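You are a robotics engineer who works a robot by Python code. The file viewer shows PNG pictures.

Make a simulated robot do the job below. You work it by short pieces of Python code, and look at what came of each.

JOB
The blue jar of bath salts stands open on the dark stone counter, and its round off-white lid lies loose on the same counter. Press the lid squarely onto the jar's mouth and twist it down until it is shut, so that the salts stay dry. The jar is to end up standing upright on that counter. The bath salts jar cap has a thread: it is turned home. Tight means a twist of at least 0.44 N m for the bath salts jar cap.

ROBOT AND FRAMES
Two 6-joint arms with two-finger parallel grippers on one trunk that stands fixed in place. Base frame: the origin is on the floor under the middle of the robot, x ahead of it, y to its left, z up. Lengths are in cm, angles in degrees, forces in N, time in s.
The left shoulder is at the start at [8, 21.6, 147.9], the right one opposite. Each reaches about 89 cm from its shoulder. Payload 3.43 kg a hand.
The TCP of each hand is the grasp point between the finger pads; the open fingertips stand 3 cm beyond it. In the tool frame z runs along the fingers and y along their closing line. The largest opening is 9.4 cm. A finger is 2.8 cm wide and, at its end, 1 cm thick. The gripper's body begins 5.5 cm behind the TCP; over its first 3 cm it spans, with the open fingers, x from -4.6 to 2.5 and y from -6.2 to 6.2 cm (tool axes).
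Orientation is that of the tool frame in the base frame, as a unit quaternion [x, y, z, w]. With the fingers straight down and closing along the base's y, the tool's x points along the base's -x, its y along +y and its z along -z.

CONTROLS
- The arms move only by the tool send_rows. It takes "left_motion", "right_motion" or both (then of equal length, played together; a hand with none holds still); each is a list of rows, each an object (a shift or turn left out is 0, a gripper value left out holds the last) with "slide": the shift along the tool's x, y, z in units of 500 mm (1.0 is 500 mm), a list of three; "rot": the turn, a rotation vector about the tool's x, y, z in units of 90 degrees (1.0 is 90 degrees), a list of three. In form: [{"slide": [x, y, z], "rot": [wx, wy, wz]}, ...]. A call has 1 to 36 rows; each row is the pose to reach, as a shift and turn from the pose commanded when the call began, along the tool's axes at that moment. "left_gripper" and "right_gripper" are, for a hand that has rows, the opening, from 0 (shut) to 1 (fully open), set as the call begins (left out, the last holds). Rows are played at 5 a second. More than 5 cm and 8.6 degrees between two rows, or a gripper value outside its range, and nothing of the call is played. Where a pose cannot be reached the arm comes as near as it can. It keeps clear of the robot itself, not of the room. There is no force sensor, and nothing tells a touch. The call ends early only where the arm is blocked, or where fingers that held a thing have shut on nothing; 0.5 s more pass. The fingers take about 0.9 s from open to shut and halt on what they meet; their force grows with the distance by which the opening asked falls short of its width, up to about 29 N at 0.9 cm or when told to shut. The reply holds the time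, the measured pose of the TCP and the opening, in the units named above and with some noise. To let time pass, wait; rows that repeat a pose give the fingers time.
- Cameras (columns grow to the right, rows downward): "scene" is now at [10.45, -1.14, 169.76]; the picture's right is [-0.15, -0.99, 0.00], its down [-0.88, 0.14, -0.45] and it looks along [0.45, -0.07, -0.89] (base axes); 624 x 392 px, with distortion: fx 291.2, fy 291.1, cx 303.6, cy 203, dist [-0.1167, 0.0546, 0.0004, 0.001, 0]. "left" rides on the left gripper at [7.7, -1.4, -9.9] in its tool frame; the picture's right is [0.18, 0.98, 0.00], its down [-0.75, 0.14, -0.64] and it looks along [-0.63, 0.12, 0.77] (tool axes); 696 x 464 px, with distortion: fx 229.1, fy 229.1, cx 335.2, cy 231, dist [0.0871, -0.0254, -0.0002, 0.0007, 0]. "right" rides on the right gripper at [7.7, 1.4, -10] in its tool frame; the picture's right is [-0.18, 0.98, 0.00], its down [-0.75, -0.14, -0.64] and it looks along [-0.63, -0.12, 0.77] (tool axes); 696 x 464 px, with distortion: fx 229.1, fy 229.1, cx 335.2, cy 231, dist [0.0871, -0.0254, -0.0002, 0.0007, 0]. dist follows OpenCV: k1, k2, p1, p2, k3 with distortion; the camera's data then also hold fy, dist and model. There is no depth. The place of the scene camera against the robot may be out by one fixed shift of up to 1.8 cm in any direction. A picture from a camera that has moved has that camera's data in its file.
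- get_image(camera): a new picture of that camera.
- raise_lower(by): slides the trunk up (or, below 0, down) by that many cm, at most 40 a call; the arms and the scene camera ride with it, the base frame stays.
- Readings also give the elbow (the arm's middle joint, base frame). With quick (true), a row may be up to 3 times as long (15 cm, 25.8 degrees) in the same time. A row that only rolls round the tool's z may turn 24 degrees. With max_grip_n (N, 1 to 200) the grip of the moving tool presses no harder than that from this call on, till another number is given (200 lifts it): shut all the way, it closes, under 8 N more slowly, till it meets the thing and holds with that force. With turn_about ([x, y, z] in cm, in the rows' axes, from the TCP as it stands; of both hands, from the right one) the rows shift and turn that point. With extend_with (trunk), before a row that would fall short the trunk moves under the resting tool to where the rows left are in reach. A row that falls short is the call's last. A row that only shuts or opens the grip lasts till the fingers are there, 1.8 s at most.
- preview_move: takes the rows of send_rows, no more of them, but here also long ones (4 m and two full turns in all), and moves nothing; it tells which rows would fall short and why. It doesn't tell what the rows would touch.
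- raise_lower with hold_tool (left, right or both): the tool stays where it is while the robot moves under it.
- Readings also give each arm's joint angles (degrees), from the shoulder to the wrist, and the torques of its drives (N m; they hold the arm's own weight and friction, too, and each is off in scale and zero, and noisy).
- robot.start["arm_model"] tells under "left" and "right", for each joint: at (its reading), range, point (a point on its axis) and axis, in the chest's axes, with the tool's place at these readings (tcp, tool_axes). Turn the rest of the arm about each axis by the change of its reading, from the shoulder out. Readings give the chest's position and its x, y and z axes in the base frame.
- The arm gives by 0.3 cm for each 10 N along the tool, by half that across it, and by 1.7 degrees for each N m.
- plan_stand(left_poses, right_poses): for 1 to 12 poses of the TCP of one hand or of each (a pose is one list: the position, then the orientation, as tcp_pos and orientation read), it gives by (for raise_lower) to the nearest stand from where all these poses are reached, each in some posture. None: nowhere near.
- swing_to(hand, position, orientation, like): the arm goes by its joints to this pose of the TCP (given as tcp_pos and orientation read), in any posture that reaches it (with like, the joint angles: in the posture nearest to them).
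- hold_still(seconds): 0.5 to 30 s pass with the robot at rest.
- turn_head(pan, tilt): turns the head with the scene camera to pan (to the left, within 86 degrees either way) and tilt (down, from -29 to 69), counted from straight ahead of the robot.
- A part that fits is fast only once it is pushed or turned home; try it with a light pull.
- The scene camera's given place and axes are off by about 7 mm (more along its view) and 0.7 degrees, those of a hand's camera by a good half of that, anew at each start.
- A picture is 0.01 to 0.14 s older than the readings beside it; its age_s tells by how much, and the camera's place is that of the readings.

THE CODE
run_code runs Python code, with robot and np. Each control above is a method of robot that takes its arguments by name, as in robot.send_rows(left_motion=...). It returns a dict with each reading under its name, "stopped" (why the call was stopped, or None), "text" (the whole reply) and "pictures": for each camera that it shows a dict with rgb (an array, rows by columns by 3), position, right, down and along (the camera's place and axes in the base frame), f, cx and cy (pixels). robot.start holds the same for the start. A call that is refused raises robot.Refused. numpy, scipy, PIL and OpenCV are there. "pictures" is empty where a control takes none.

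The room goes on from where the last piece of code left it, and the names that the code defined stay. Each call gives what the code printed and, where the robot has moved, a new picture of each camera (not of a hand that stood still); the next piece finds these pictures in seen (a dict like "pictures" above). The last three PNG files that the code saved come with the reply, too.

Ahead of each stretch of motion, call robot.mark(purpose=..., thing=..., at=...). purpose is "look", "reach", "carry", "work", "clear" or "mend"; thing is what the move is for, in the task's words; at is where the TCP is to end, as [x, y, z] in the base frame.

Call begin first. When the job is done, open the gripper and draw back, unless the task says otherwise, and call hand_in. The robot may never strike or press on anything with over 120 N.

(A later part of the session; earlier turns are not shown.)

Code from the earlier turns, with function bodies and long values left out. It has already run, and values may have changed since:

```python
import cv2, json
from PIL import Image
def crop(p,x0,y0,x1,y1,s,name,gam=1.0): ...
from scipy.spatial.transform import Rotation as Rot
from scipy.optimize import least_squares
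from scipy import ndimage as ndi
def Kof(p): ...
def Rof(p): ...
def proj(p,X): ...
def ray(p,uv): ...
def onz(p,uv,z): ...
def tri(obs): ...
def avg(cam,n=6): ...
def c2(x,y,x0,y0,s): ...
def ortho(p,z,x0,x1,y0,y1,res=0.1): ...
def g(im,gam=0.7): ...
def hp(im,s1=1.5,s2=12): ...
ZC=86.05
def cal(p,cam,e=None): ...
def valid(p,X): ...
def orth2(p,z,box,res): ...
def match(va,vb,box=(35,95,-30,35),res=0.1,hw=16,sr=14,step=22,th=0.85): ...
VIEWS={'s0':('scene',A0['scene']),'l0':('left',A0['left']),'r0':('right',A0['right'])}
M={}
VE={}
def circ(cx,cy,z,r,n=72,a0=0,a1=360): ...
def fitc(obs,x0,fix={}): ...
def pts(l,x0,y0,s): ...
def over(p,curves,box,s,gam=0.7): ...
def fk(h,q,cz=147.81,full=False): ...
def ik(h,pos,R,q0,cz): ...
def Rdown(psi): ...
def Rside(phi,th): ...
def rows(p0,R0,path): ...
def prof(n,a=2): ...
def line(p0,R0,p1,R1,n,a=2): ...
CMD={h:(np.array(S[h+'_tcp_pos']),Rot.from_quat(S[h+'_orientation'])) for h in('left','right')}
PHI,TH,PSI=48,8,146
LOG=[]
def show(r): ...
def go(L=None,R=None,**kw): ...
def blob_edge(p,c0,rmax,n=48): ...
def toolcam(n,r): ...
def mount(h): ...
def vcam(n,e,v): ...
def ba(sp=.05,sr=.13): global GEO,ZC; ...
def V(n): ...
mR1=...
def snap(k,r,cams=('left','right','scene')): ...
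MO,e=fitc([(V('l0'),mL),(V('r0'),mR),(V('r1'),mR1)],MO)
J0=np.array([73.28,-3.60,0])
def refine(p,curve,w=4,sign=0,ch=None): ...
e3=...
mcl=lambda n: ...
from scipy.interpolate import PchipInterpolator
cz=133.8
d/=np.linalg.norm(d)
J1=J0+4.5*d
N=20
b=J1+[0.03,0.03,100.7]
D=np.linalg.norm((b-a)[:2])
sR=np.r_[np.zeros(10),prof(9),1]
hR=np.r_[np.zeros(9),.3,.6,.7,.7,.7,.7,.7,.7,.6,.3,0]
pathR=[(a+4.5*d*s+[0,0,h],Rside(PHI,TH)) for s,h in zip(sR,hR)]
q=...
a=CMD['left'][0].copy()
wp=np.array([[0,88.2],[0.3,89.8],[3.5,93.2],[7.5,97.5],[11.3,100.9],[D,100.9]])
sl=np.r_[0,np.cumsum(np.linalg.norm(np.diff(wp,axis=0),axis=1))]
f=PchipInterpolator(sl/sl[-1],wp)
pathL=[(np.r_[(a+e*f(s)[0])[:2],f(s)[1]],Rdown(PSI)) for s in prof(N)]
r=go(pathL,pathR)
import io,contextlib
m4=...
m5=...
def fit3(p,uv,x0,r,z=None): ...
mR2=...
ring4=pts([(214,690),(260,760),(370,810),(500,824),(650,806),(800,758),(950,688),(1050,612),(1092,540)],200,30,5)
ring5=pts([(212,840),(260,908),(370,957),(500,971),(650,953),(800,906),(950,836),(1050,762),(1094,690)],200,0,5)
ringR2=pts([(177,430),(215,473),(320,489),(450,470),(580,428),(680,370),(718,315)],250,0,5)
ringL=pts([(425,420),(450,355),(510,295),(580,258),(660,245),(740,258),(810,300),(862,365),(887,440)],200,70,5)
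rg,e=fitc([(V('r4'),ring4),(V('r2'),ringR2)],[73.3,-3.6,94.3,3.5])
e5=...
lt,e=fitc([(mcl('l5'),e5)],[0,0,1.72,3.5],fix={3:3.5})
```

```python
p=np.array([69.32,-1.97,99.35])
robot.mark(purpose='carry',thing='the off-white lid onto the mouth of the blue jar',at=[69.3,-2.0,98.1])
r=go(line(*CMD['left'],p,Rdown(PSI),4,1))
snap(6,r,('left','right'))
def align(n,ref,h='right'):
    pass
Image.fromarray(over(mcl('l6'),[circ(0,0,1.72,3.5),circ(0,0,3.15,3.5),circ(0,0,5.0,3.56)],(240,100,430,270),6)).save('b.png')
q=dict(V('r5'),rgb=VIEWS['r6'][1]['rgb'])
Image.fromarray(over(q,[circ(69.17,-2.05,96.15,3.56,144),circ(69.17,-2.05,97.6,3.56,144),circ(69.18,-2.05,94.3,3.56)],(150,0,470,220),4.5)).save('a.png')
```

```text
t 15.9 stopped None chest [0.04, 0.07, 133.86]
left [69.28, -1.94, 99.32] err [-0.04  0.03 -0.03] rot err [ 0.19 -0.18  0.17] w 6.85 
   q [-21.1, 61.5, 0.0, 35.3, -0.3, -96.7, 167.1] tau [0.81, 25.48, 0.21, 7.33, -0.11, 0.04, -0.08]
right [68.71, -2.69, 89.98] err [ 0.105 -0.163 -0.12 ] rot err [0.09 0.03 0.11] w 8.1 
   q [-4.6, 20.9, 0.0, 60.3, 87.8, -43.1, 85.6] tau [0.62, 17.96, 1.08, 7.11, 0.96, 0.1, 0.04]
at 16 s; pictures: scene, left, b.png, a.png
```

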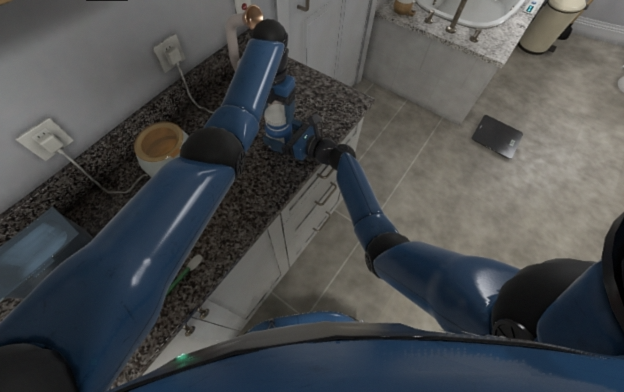

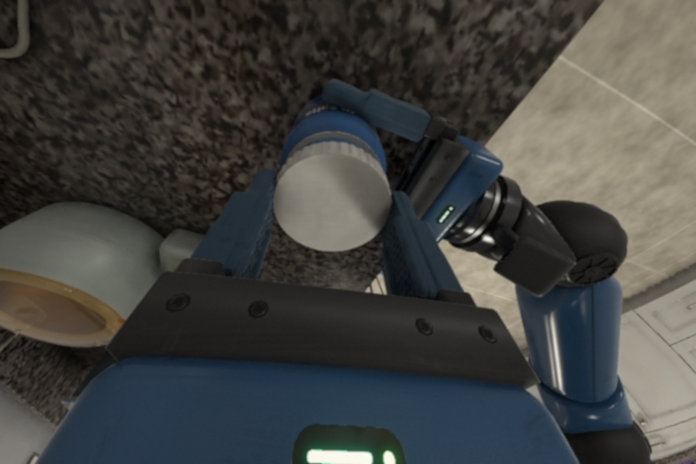

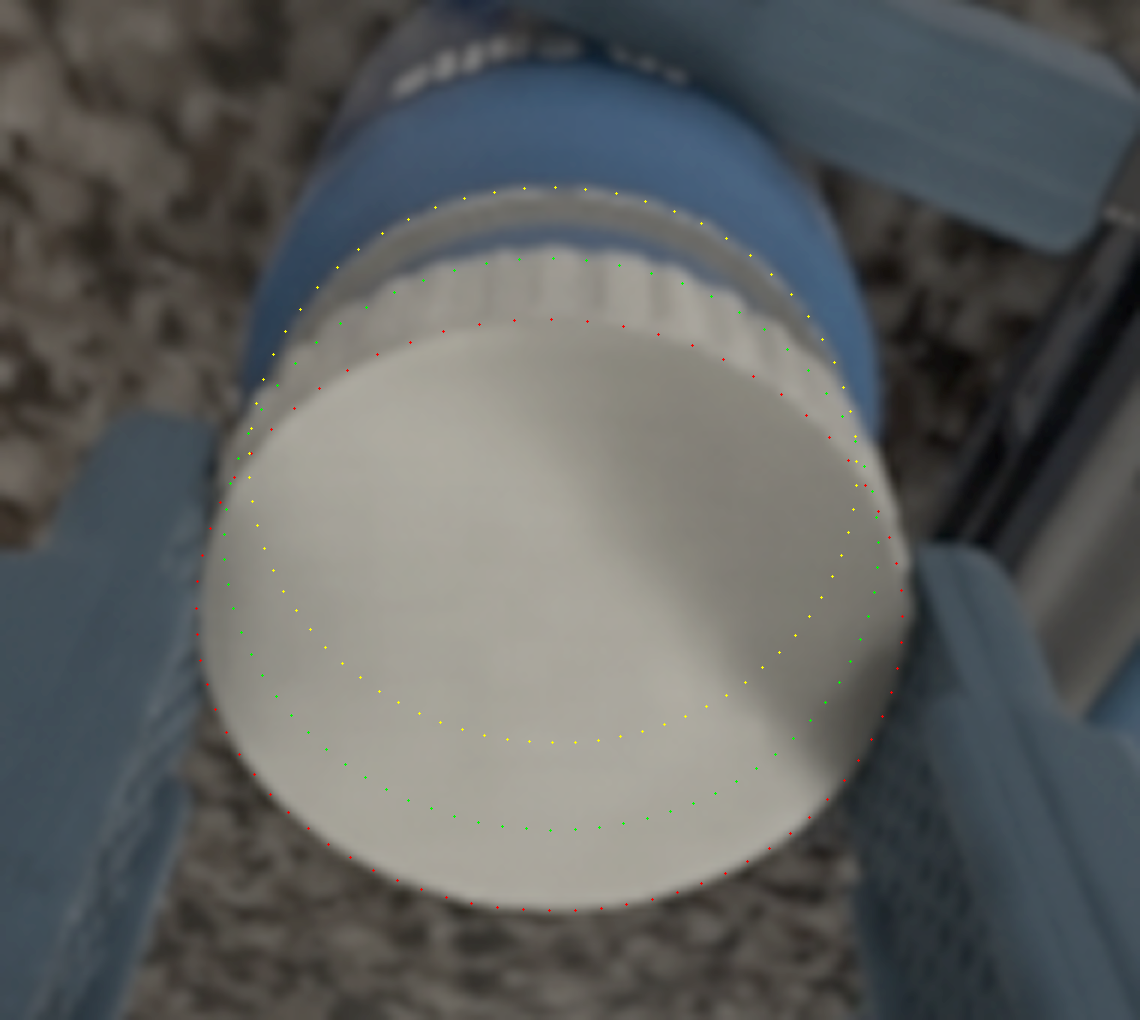

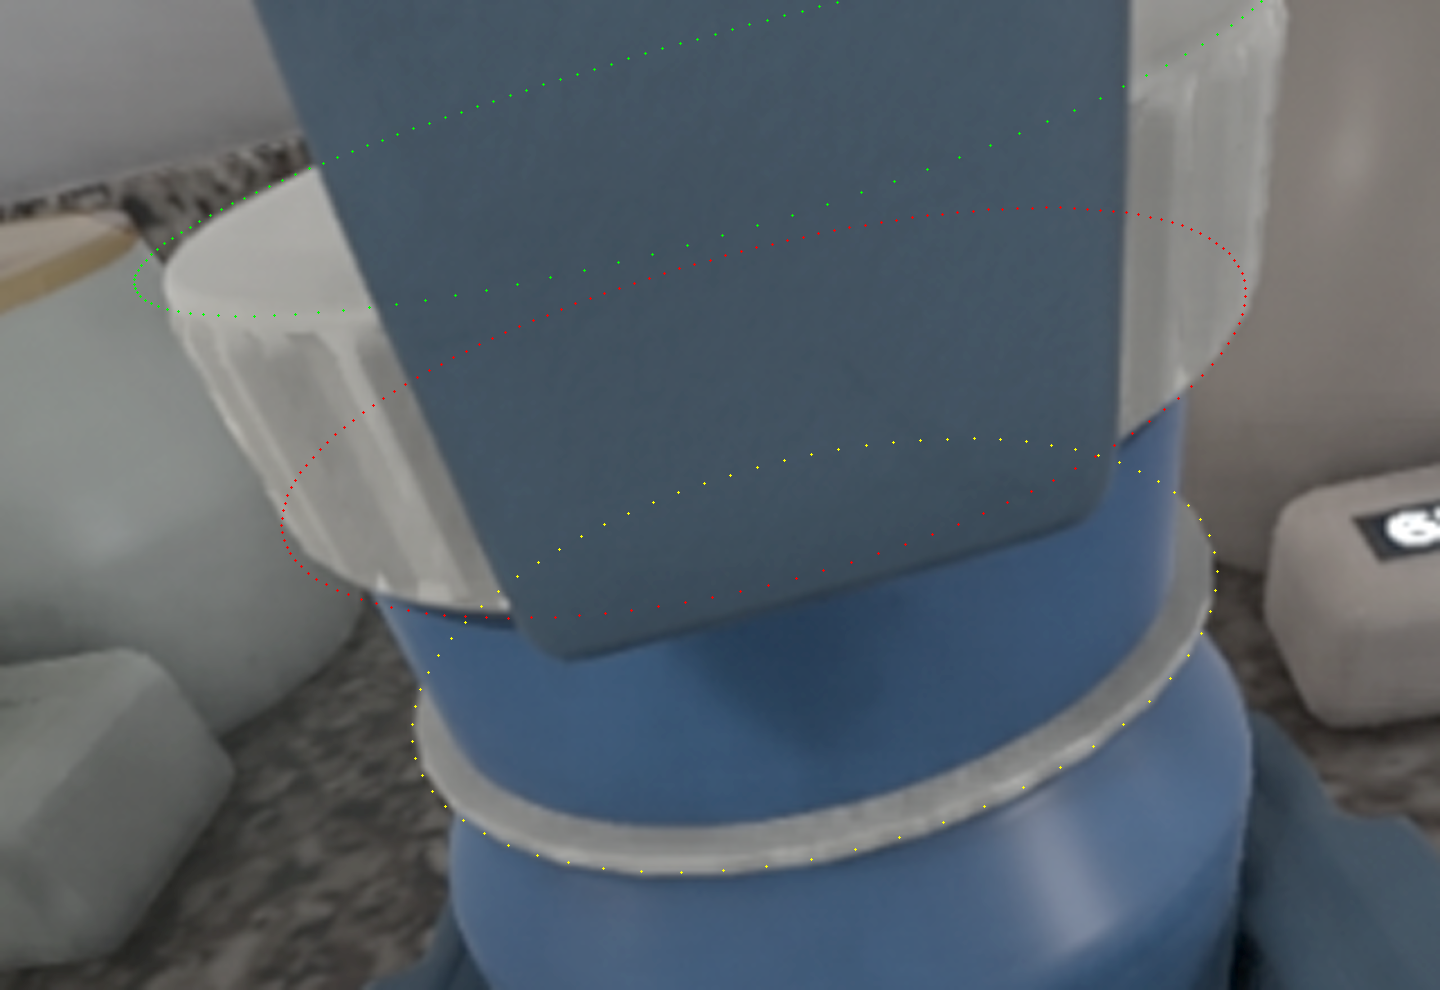

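```python
AX=np.array([69.24,-1.98])
r=go(line(*CMD['left'],np.r_[AX,98.15],Rdown(PSI),5,1))
def look(k,r,zb=None):
    snap(k,r,('left','right'))
    zb=r['left_tcp_pos'][2]-3.17 if zb is None else zb
    q=dict(V('r5'),rgb=VIEWS['r%d'%k][1]['rgb'])
    A=over(q,[circ(69.17,-2.05,zb,3.53,144),circ(69.17,-2.05,zb+1.45,3.5,144),circ(69.18,-2.05,94.3,3.56)],(170,0,470,220),3.5)
    B=over(mcl('l%d'%k),[circ(0,0,1.72,3.5),circ(0,0,3.15,3.5)],(250,100,410,275),4.4)
    Image.fromarray(np.hstack([A,B[:A.shape[0]]])).save('a.png')
look(7,r)
```

```text
t 17.2 stopped None chest [0.02, 0.06, 133.86]
left [69.24, -1.93, 98.15] err [0.   0.05 0.  ] rot err [ 0.19 -0.18  0.17] w 6.85 
   q [-21.1, 61.2, 0.0, 33.9, -0.3, -95.0, 167.2] tau [-0.75, 24.16, 0.24, 7.3, 0.01, -0.2, -0.09]
right [68.68, -2.72, 89.99] err [ 0.075 -0.193 -0.11 ] rot err [ 0.09 -0.14  0.19] w 8.12 
   q [-4.6, 20.9, 0.0, 60.4, 87.8, -43.1, 85.6] tau [1.12, 18.15, 0.87, 6.72, 1.01, -0.05, 0.23]
at 17 s; pictures: scene, left, a.png
```

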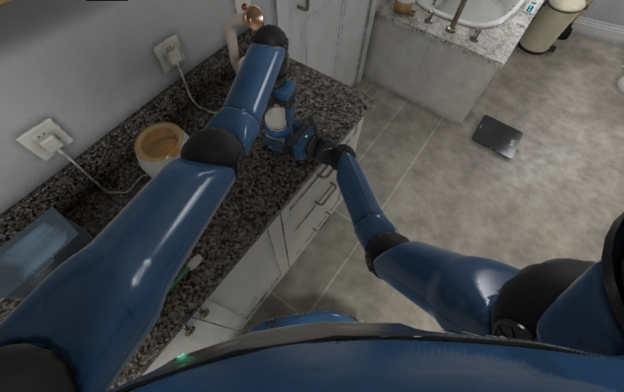

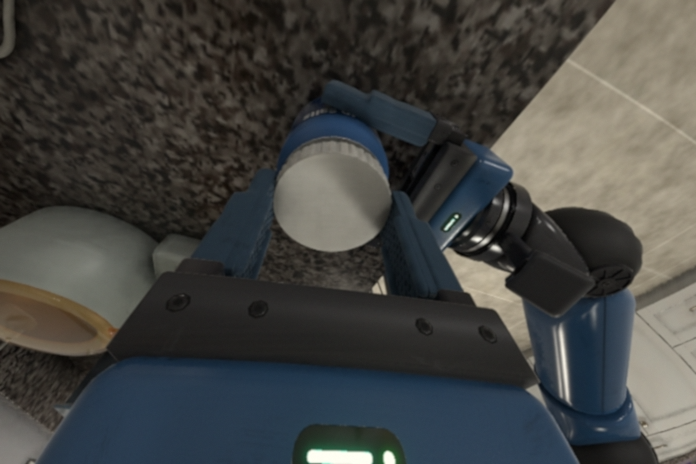

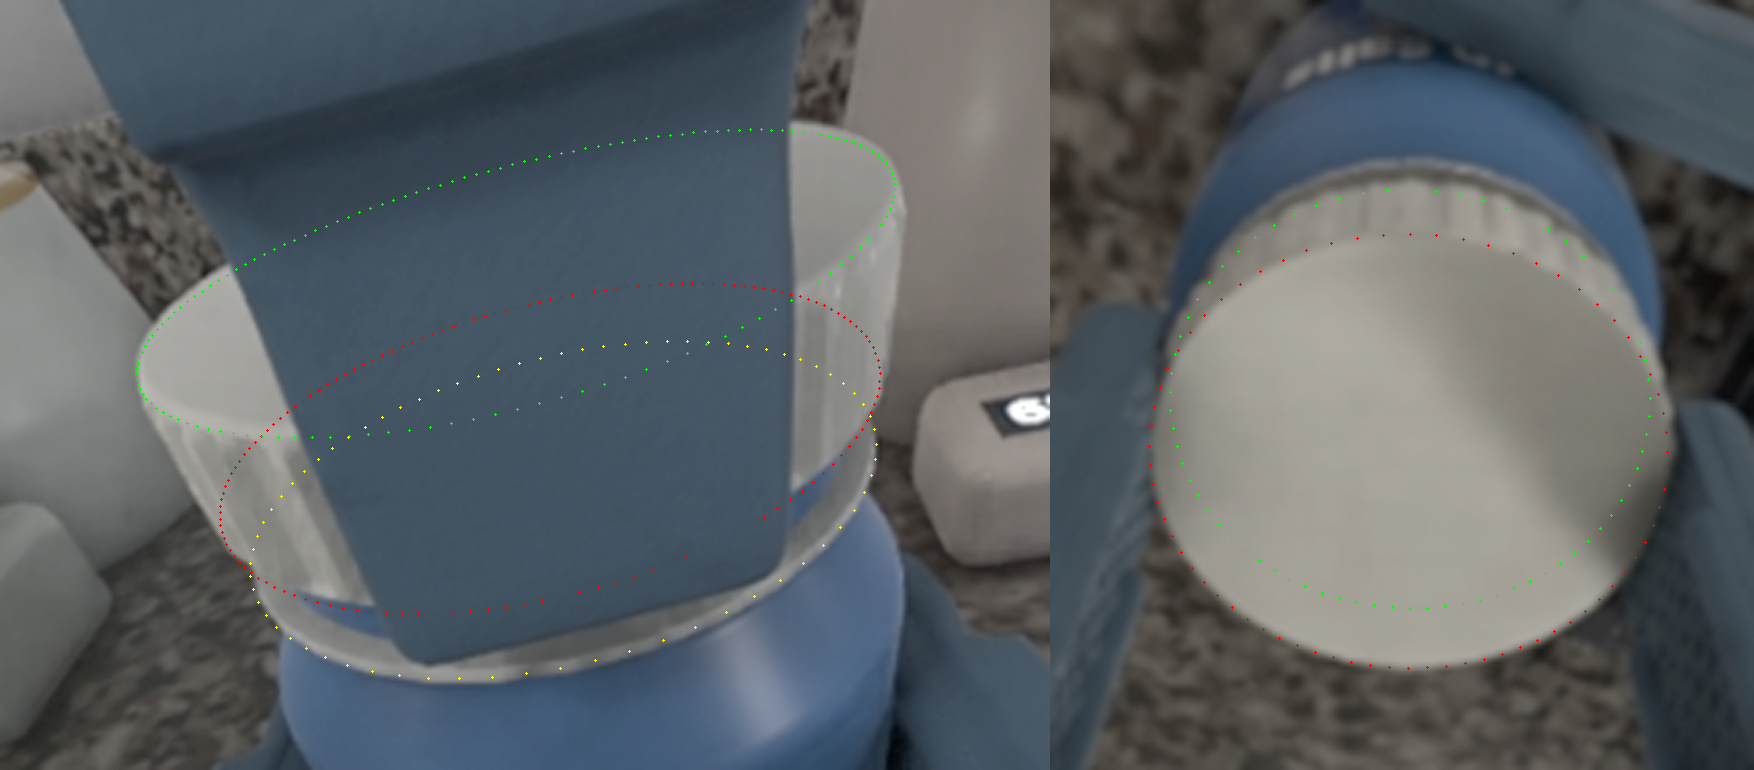

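```python
AX=np.array([69.22,-2.0])
robot.mark(purpose='work',thing='press the off-white lid squarely onto the mouth of the jar',at=[69.22,-2.0,97.75])
r=go(line(*CMD['left'],np.r_[AX,97.75],Rdown(PSI),2,1))
look(8,r)
print(r['text'])
```

```text
t 18.1 stopped None chest [0.04, 0.08, 133.85]
left [69.26, -1.94, 98.14] err [0.04 0.06 0.39] rot err [ 0.33 -0.1   0.17] w 6.85 
   q [-21.2, 61.7, 0.0, 32.7, -0.4, -94.4, 167.2] tau [-1.74, 20.75, 0.18, 5.8, 0.28, 0.39, 0.0]
right [68.69, -2.72, 89.98] err [ 0.085 -0.193 -0.12 ] rot err [0.09 0.03 0.11] w 8.09 
   q [-4.5, 21.0, 0.0, 60.2, 87.8, -43.1, 85.6] tau [0.27, 18.24, 1.34, 7.69, 1.27, -0.56, 0.13]
time: 18.1
left_tcp_pos: [69.26, -1.94, 98.14]
left_orientation: [0.957, -0.291, 0.0, -0.003]
left_gripper_width: 6.85
left_joint angles: [-21.2, 61.7, 0.0, 32.7, -0.4, -94.4, 167.2]
left_joint torques: [-1.74, 20.75, 0.18, 5.8, 0.28, 0.39, 0.0]
left_elbow: [39.32, 9.34, 119.82]
right_tcp_pos: [68.69, -2.72, 89.98]
right_orientation: [0.689, 0.307, 0.599, -0.268]
right_gripper_width: 8.09
right_joint angles: [-4.5, 21.0, 0.0, 60.2, 87.8, -43.1, 85.6]
right_joint torques: [0.27, 18.24, 1.34, 7.69, 1.27, -0.56, 0.13]
right_elbow: [24.22, -20.31, 101.39]
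left joints allow a turn about the tool's z of: [340.0, 0.0]
trunk travel left (down, up): [-67.0, 17.0]
chest position: [0.04, 0.08, 133.85]
chest axes: [[1.0, 0.0001, 0.0003], [-0.0001, 1.0, -0.0001], [-0.0003, 0.0001, 1.0]]
head pan, tilt: [-8.8, 63.1]
at 18 s; pictures: scene, a.png
```

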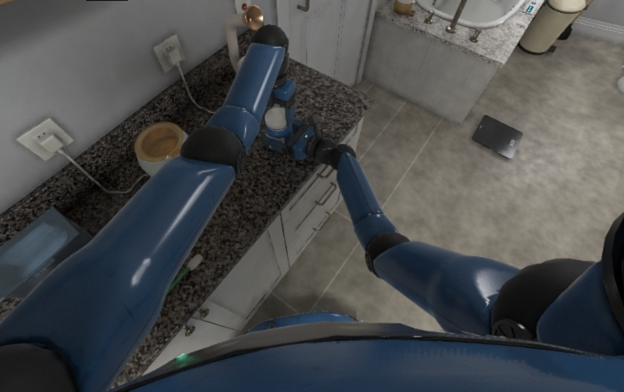

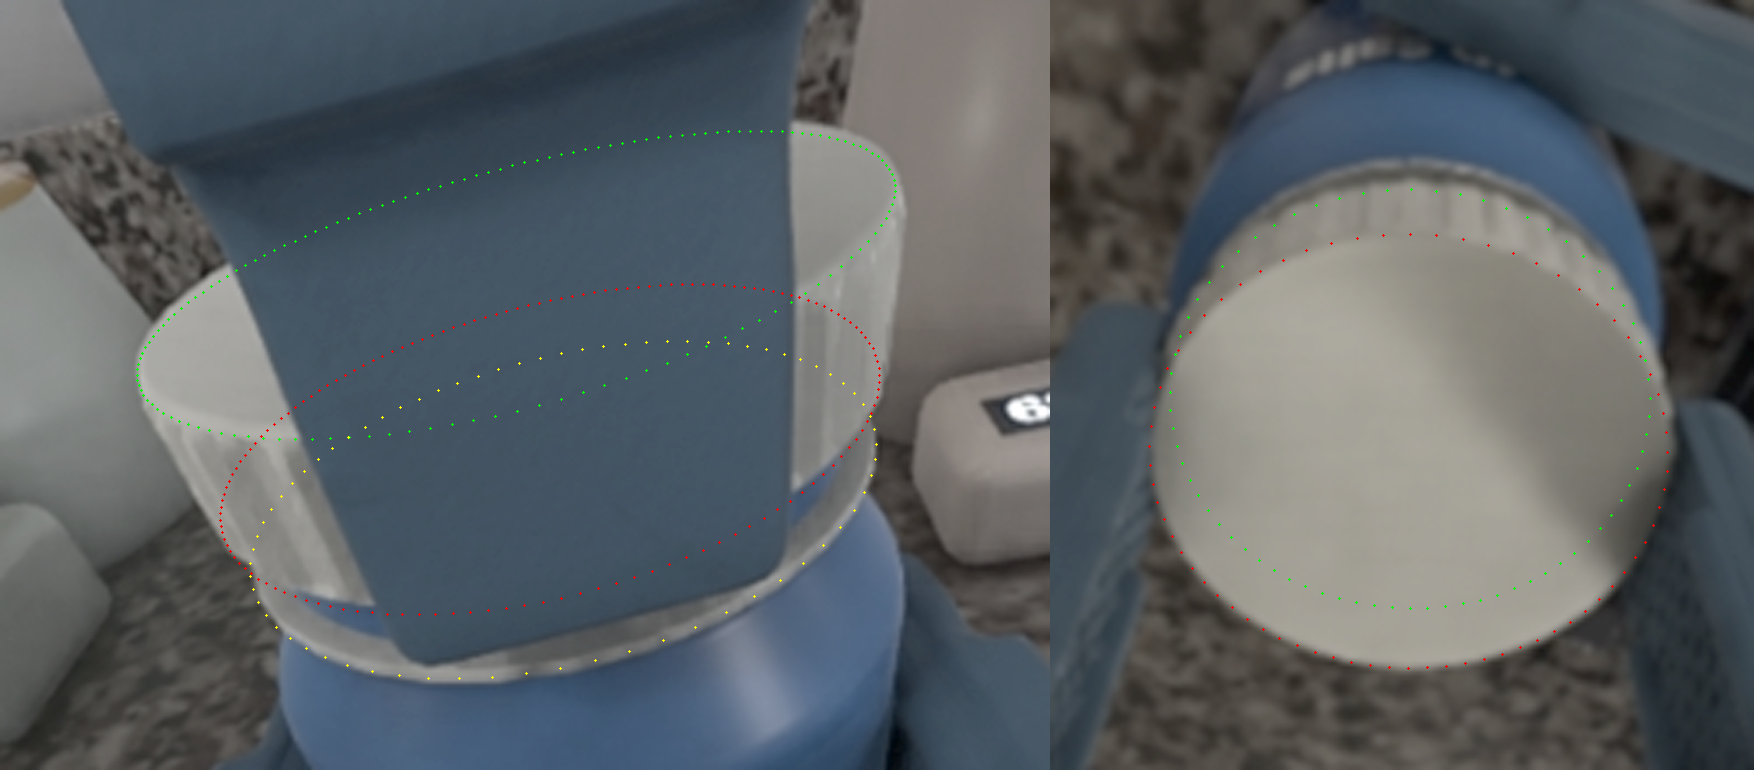

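```python
psi=PSI
def twist(dpsi,n,z=None,a=1,**kw):
    global psi
    p0=CMD['left'][0].copy(); p1=p0.copy()
    if z is not None: p1=np.r_[AX,z]
    path=[(p0+s*(p1-p0),Rdown(psi+dpsi*s)) for s in prof(n,a)]
    R0=CMD['left'][1]
    rw=[{'slide':[float(v) for v in R0.inv().apply(p-p0)/50],'rot':[0,0,float(-dpsi*s/90)]} for (p,_),s in zip(path,prof(n,a))]
    t=robot.preview_move(left_motion=rw)['text']
    if 'every row is in reach' not in t: print(t); return None
    r=robot.send_rows(left_motion=rw,**kw)
    psi+=dpsi; CMD['left']=path[-1]; LOG.append(r); show(r)
    if r['stopped']: print(r['text'])
    return r
robot.mark(purpose='work',thing='twist the off-white lid down on the jar',at=[69.22,-2.0,97.8])
r=twist(-180,13)
if r: look(9,r)
```

```text
t 21.0 stopped None chest [0.07, -0.09, 133.79]
left [69.35, -1.95, 98.02] err [0.13 0.05 0.27] rot err [-0.03 -0.11  0.28] w 6.85 
   q [-21.0, 61.5, 0.0, 32.7, 0.1, -94.1, -12.7] tau [-0.4, 21.47, 0.26, 5.87, -0.04, -0.32, -0.13]
right [68.68, -2.72, 89.98] err [ 0.075 -0.193 -0.12 ] rot err [-0.13  0.1  -0.1 ] w 8.09 
   q [-4.6, 20.7, 0.0, 60.7, 87.3, -42.9, 86.2] tau [1.15, 20.79, 1.39, 9.85, 1.8, 0.12, 0.15]
at 21 s; pictures: scene, left, a.png
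```

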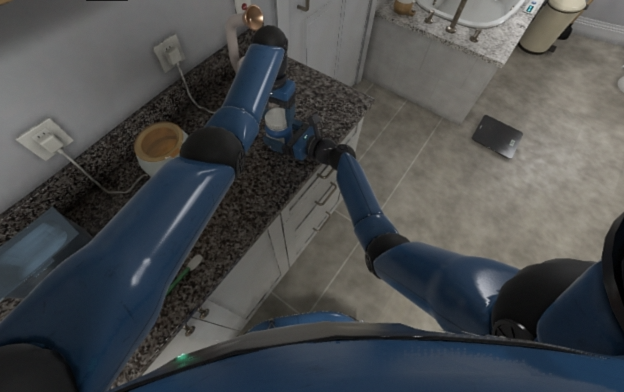

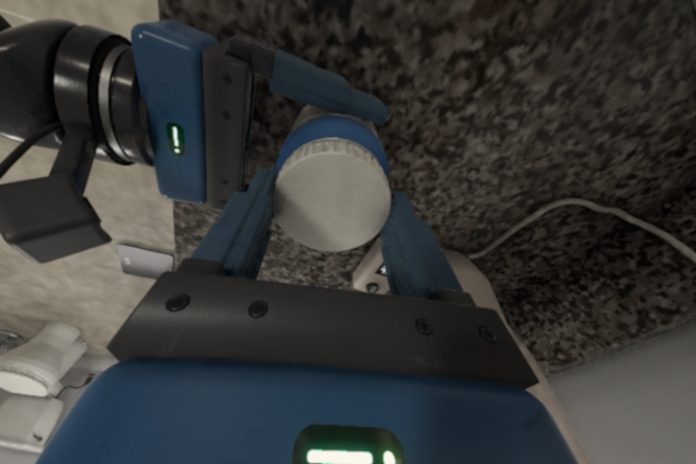

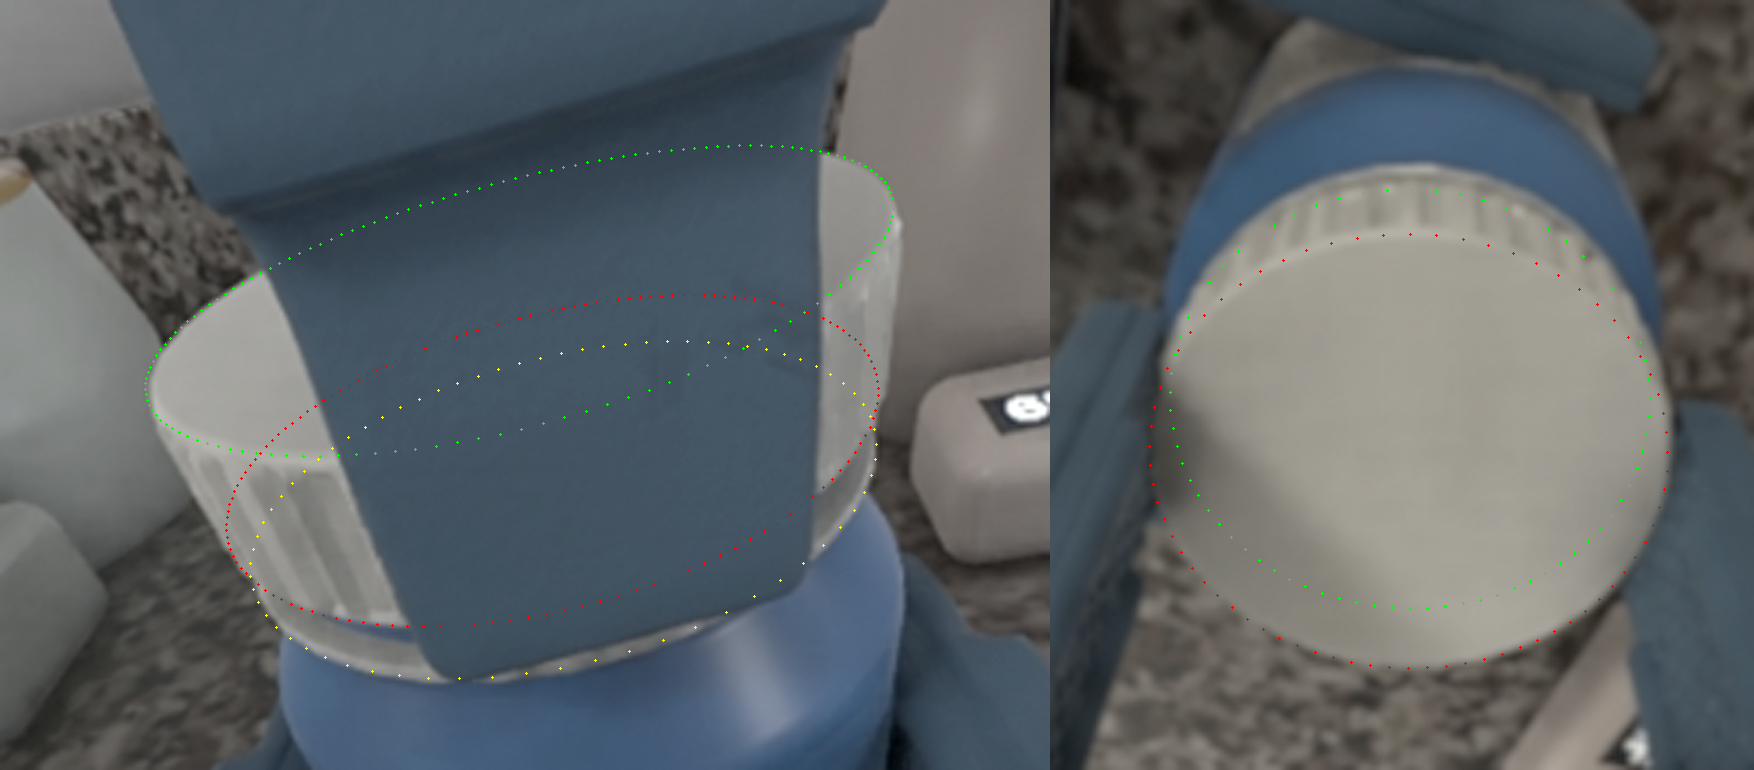

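```python
r=twist(-90,7)
if r: look(10,r)
```

```text
t 22.7 stopped None chest [0.07, -0.09, 133.79]
left [69.32, -2.15, 97.87] err [ 0.1  -0.15  0.12] rot err [-0.2  -0.11  1.49] w 6.85 
   q [-21.0, 61.3, 0.0, 33.0, 0.2, -94.1, -101.4] tau [-0.64, 21.82, 0.25, 6.32, -0.14, -0.66, -0.89]
right [68.62, -2.72, 89.88] err [ 0.015 -0.193 -0.22 ] rot err [-0.12 -0.11 -1.32] w 8.09 
   q [-5.0, 20.1, 0.0, 61.6, 87.2, -41.1, 86.4] tau [1.46, 20.2, 1.42, 8.66, 1.58, -0.26, 0.18]
at 23 s; pictures: scene, left, a.png
```

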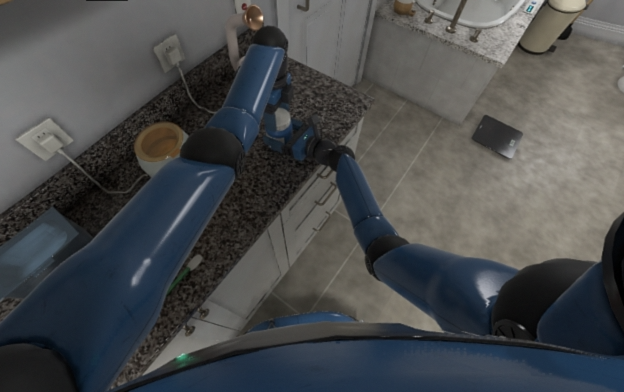

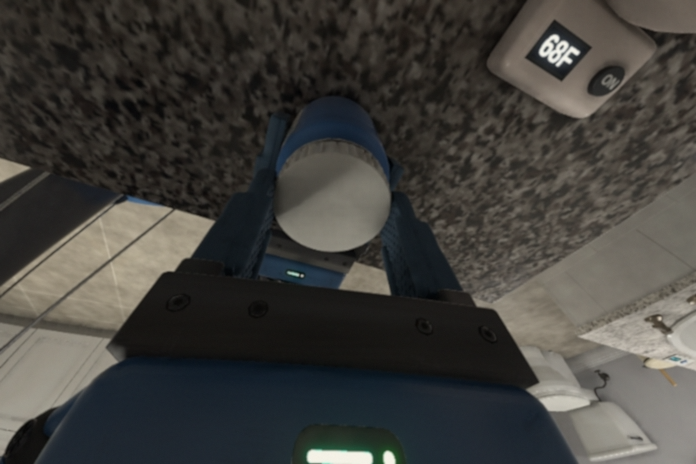

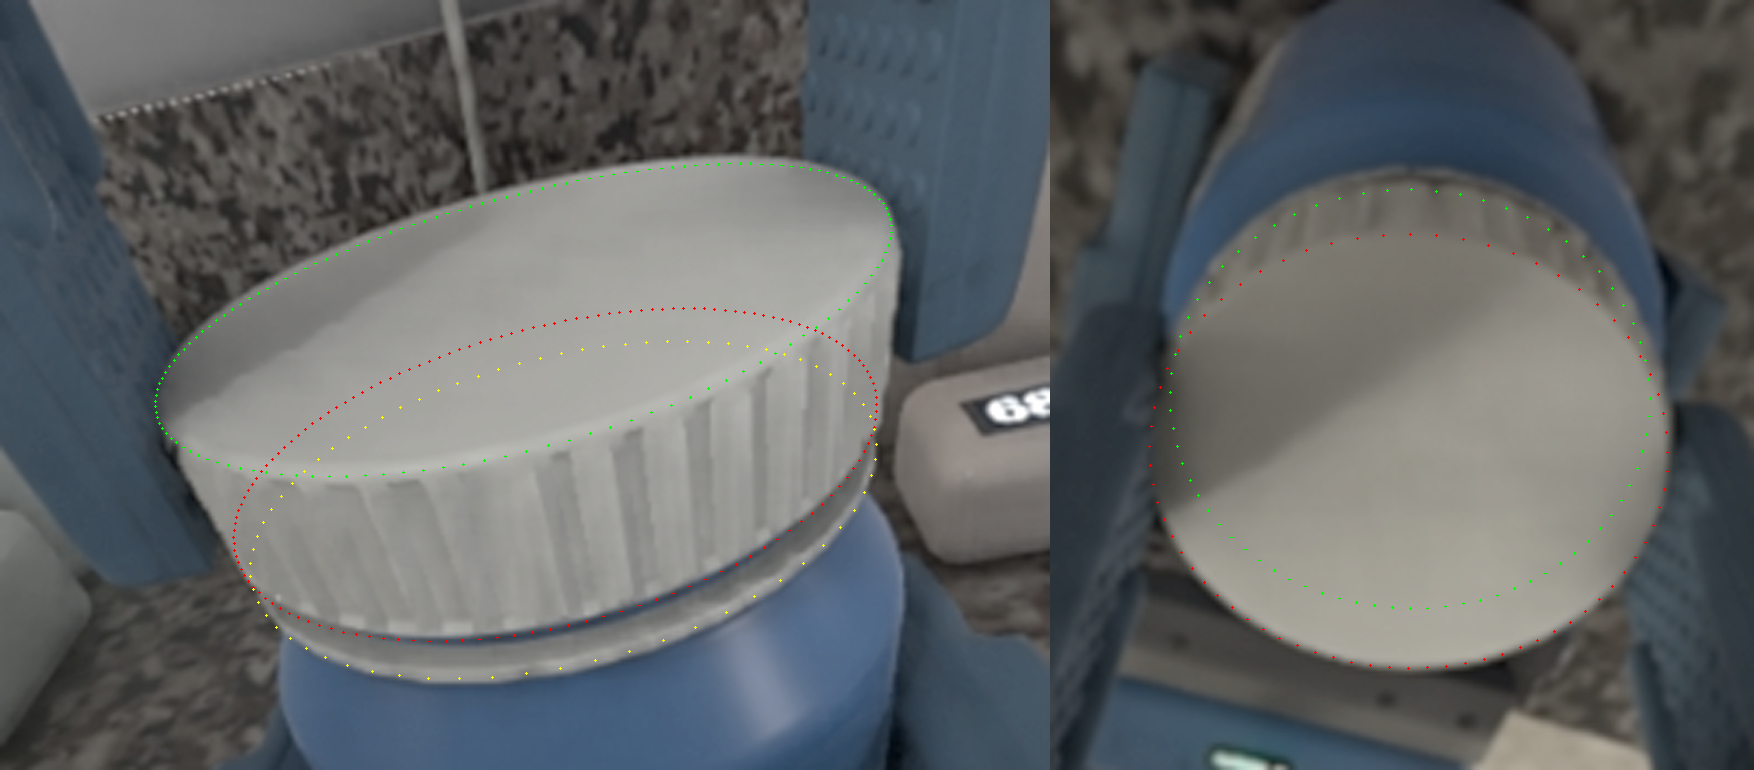

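```python
sc=avg('scene',10)
crop(sc,240,50,340,180,9,'a.png',0.55)
ims=[g(cv2.resize(VIEWS[n][1]['rgb'][150:310,230:440],None,fx=2.5,fy=2.5,interpolation=cv2.INTER_CUBIC)) for n in('r8','r9','r10')]
Image.fromarray(np.hstack(ims)).save('b.png')
def unwrap(p,cx,cy,z0,z1,r,a0,a1):
    A,Z=np.meshgrid(np.radians(np.linspace(a0,a1,1200)),np.linspace(z0,z1,120))
    uv=proj(p,np.c_[cx+r*np.cos(A.ravel()),cy+r*np.sin(A.ravel()),Z.ravel()]).astype(np.float32)
    im=cv2.remap(p['rgb'],uv[:,0].reshape(A.shape),uv[:,1].reshape(A.shape),cv2.INTER_CUBIC).astype(float).mean(2)
    return np.clip((im/ndi.gaussian_filter(im,40)-1)*700+128,0,255).astype(np.uint8)
Image.fromarray(np.vstack([unwrap(mcl(n),0,0.04,1.6,3.3,3.56,-60,60) for n in('l6','l8','l9','l10')])).save('c.png')
```

```text
at 23 s; pictures: a.png, b.png, c.png
```

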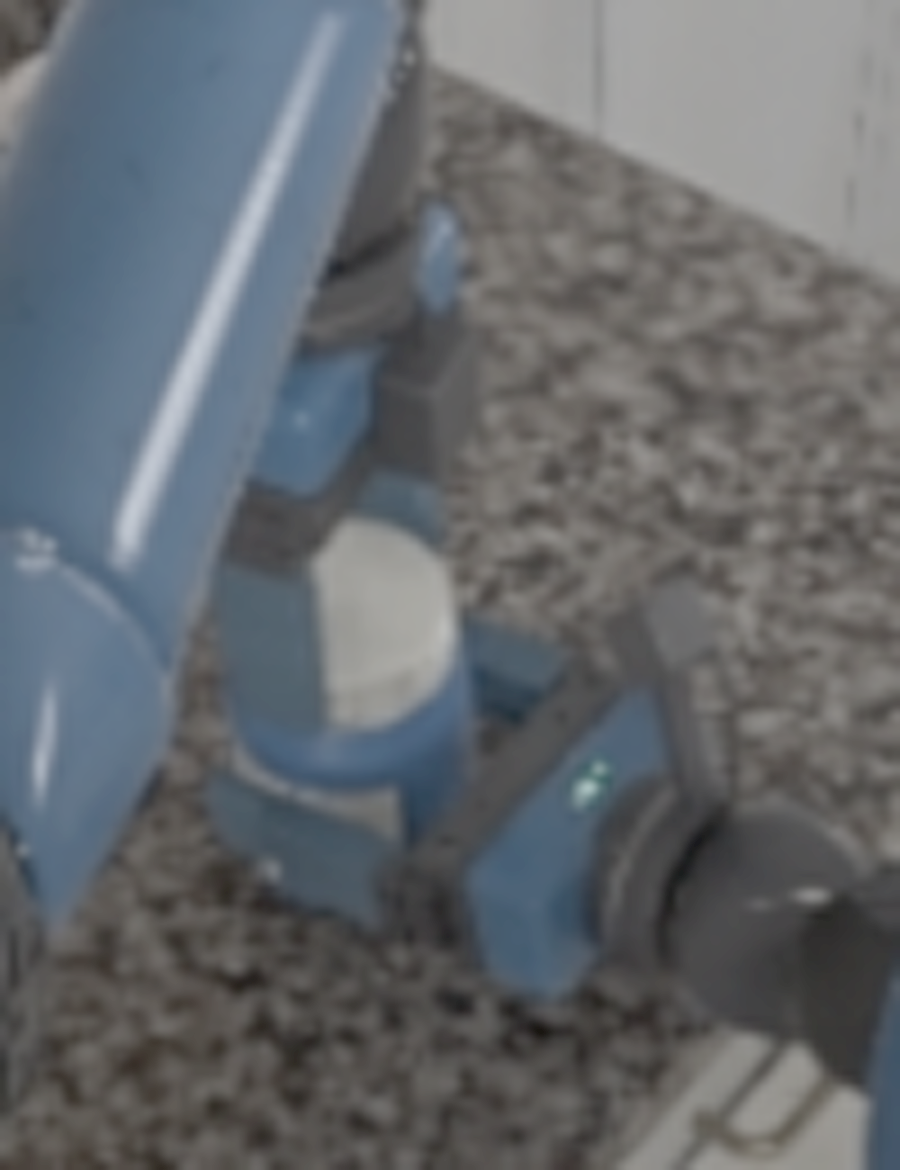

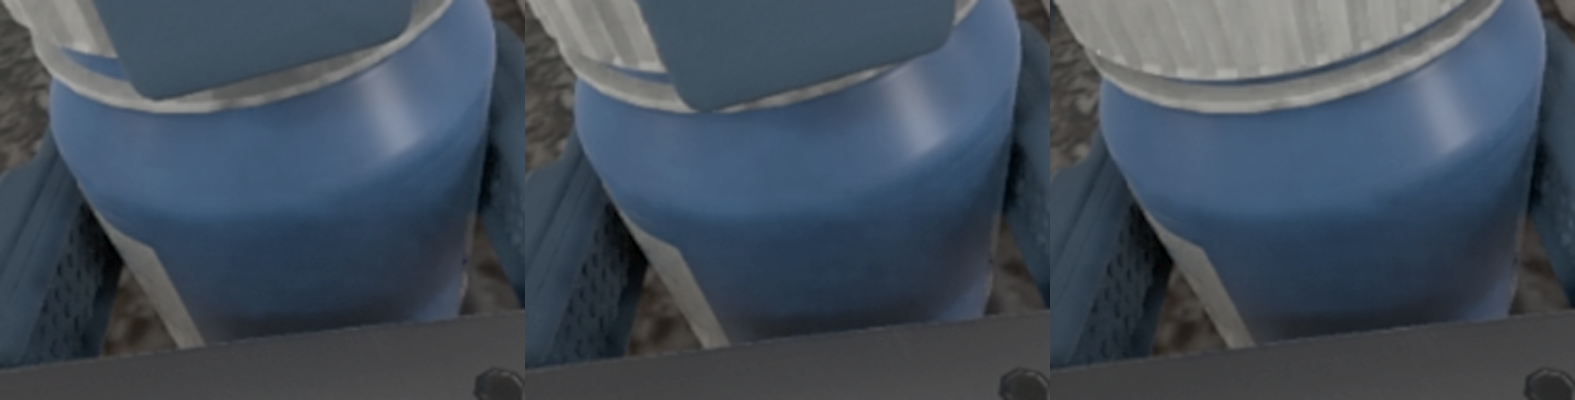

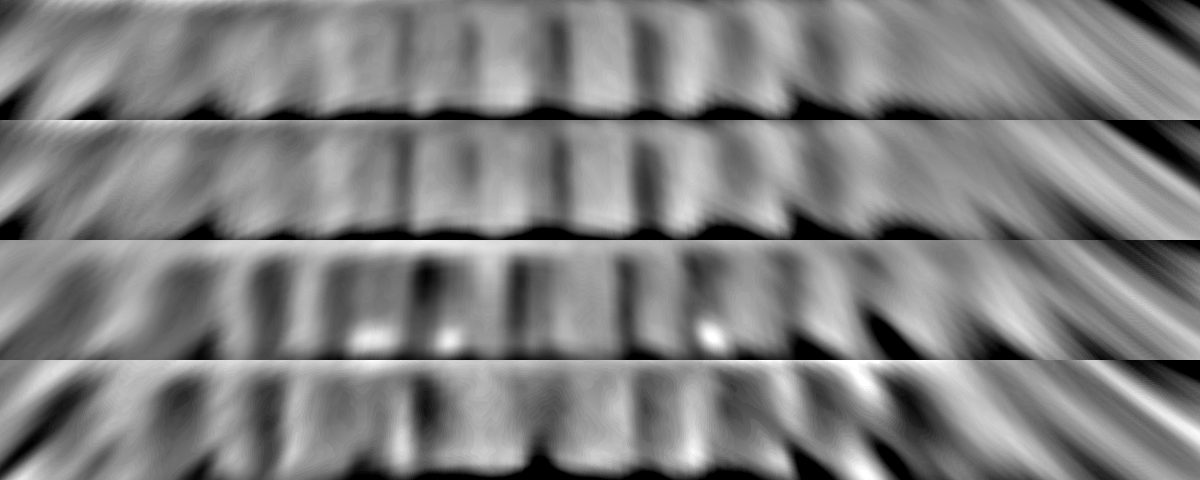

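```python
r=twist(-2,1)
look(11,r)
qs=[dict(V('r5'),rgb=VIEWS[n][1]['rgb']) for n in('r10','r11')]
U=[unwrap(q,69.2,-2.05,96.1,94.9,3.56,175,295) for q in qs]
W=[unwrap(q,69.2,-2.05,92,88,4.06,160,280) for q in qs]
Image.fromarray(np.vstack(U+W)).save('b.png')
for nm,(A,B) in(('lid',U),('jar',W)):
    m=cv2.matchTemplate(B[20:100,200:1000].astype(np.float32),A[20:100,240:960].astype(np.float32),cv2.TM_CCOEFF_NORMED)[0]
    print(nm,'turn in right hand',(m.argmax()-40)*.1,m.max())
```

```text
t 23.1 stopped None chest [0.07, -0.09, 133.79]
left [69.31, -2.12, 97.87] err [ 0.09 -0.12  0.12] rot err [-0.15 -0.21  1.85] w 6.85 
   q [-21.0, 61.2, 0.0, 33.3, 0.2, -94.2, -103.2] tau [-1.28, 22.47, 0.29, 5.73, -0.1, -0.48, -0.89]
right [68.62, -2.71, 89.88] err [ 0.015 -0.183 -0.22 ] rot err [-0.3  -0.1  -1.28] w 8.09 
   q [-5.1, 20.1, 0.0, 61.6, 87.1, -41.1, 86.4] tau [1.49, 20.33, 1.48, 9.35, 1.62, -0.39, 0.1]
lid turn in right hand -1.7000000000000002 0.8890596
jar turn in right hand 0.0 0.9927768
at 23 s; pictures: scene, a.png, b.png
```

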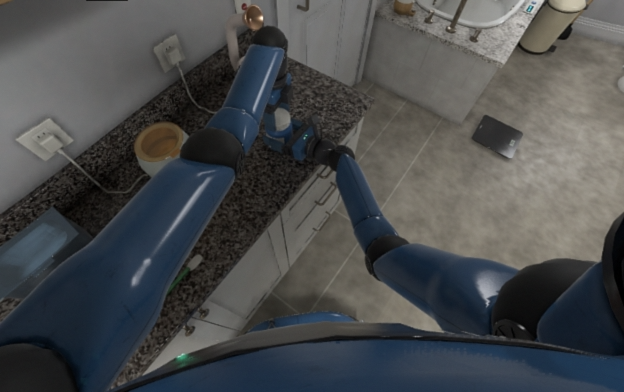

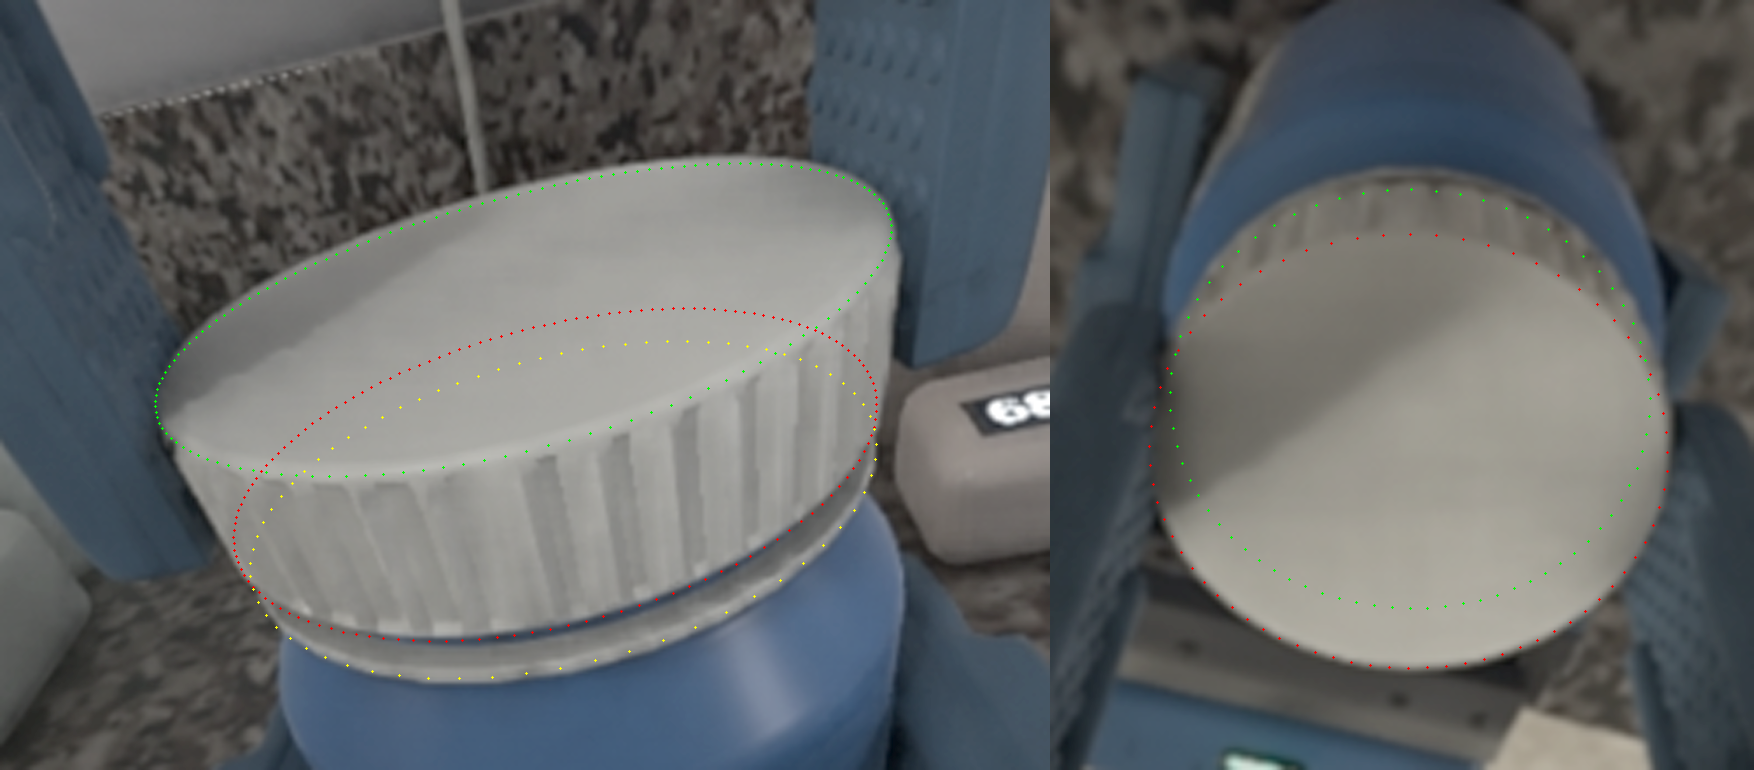

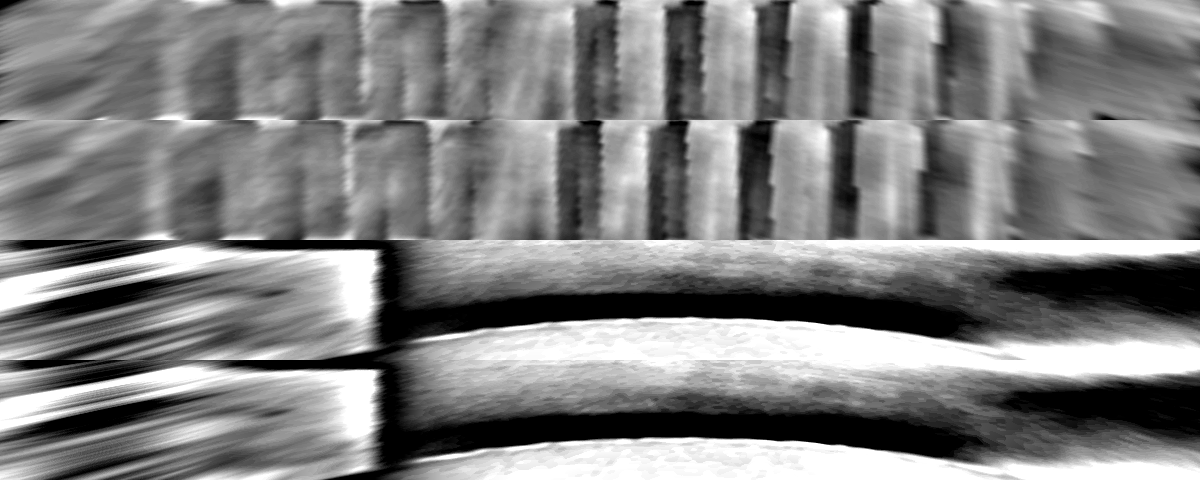

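```python
def hand_yaw(na,nb,base,mask):
    A=cv2.cvtColor(VIEWS[na][1]['rgb'],cv2.COLOR_RGB2GRAY); B=cv2.cvtColor(VIEWS[nb][1]['rgb'],cv2.COLOR_RGB2GRAY)
    nrm=lambda I: np.clip((I/(ndi.gaussian_filter(I.astype(float),12)+3)-1)*150+128,0,255).astype(np.uint8)
    A,B=nrm(A),nrm(B)
    p=cv2.goodFeaturesToTrack(A,400,0.02,6,mask=mask); q,st,_=cv2.calcOpticalFlowPyrLK(A,B,p,None,winSize=(17,17),maxLevel=3)
    p=p[st[:,0]==1,0]; q=q[st[:,0]==1,0]
    Pa=onz(base,p,ZC); c=np.array([69.2,-2.05,90])
    def res(x): return (proj(base,Rot.from_rotvec(np.radians(x[3:])).inv().apply(Pa-c-x[:3])+c)-q).ravel()
    s=least_squares(res,np.zeros(6),loss='cauchy',f_scale=.2); return s.x,np.median(np.abs(s.fun)),len(p)
mk=np.zeros((464,696),np.uint8); mk[130:260,570:690]=255; mk[260:380,630:690]=255; mk[240:380,10:130]=255; mk[225:270,100:190]=255
for n in('r9','r10','r11'): print('right hand',n,hand_yaw('r8',n,V('r5'),mk))
mk=np.zeros((464,696),np.uint8); mk[5:150,30:260]=255; mk[5:85,260:470]=255; mk[125:190,420:600]=255
print('left hand',hand_yaw('l10','l11',V('l10'),mk))
```

```text
right hand r9 (array([-0.01 , -0.004, -0.004, -0.165,  0.046, -0.15 ]), np.float64(0.01859987396409224), 400)
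right hand r10 (array([ 0.041, -0.048,  0.009, -0.29 , -0.167, -1.488]), np.float64(0.06111565471439917), 399)
right hand r11 (array([ 0.044, -0.034,  0.012, -0.354, -0.197, -1.474]), np.float64(0.061220927386997914), 398)
left hand (array([ 0.002,  0.014, -0.   , -0.041, -0.05 , -1.711]), np.float64(0.05848753721441824), 399)
at 23 s; pictures: none, as the robot has not moved
```

```python
r=twist(-5,2)
look(12,r)
def adv(na,nb):
    qs=[dict(V('r5'),rgb=VIEWS[n][1]['rgb']) for n in(na,nb)]
    U=[unwrap(q,69.2,-2.05,96.1,94.9,3.56,175,295) for q in qs]
    W=[unwrap(q,69.2,-2.05,92,88,4.06,160,280) for q in qs]
    Image.fromarray(np.vstack(U+W)).save('b.png')
    for nm,(A,B) in(('lid',U),('jar',W)):
        m=cv2.matchTemplate(B[20:100,170:970].astype(np.float32),A[20:100,240:960].astype(np.float32),cv2.TM_CCOEFF_NORMED)[0]
        print(nm,'turn in right hand',(m.argmax()-70)*.1,m.max())
adv('r11','r12')
print('left hand',hand_yaw('l11','l12',V('l11'),mk))
mr=np.zeros((464,696),np.uint8); mr[130:260,570:690]=255; mr[260:380,630:690]=255; mr[240:380,10:130]=255; mr[225:270,100:190]=255
print('right hand',hand_yaw('r8','r12',V('r5'),mr))
```

```text
t 24.0 stopped None chest [0.1, -0.09, 133.79]
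left [69.36, -2.16, 97.87] err [ 0.14 -0.16  0.12] rot err [-0.41  0.07  2.59] w 6.85 
   q [-21.0, 61.5, 0.0, 32.6, 0.3, -94.0, -107.4] tau [0.23, 21.93, 0.29, 6.02, -0.71, -0.8, -1.53]
right [68.75, -2.7, 89.96] err [ 0.145 -0.173 -0.14 ] rot err [-0.09 -0.12 -2.27] w 8.09 
   q [-5.4, 19.7, 0.0, 62.2, 87.2, -39.7, 86.8] tau [1.4, 19.73, 0.65, 9.63, 1.42, -0.58, 0.04]
lid turn in right hand -2.9000000000000004 0.87460446
jar turn in right hand -1.8 0.93155915
left hand (array([ 0.025, -0.046, -0.003, -0.019,  0.104, -4.19 ]), np.float64(0.13056993918208093), 400)
right hand (array([ 0.123, -0.005,  0.009, -0.165, -0.135, -2.571]), np.float64(0.09723993221817295), 395)
at 24 s; pictures: scene, left, a.png, b.png
```

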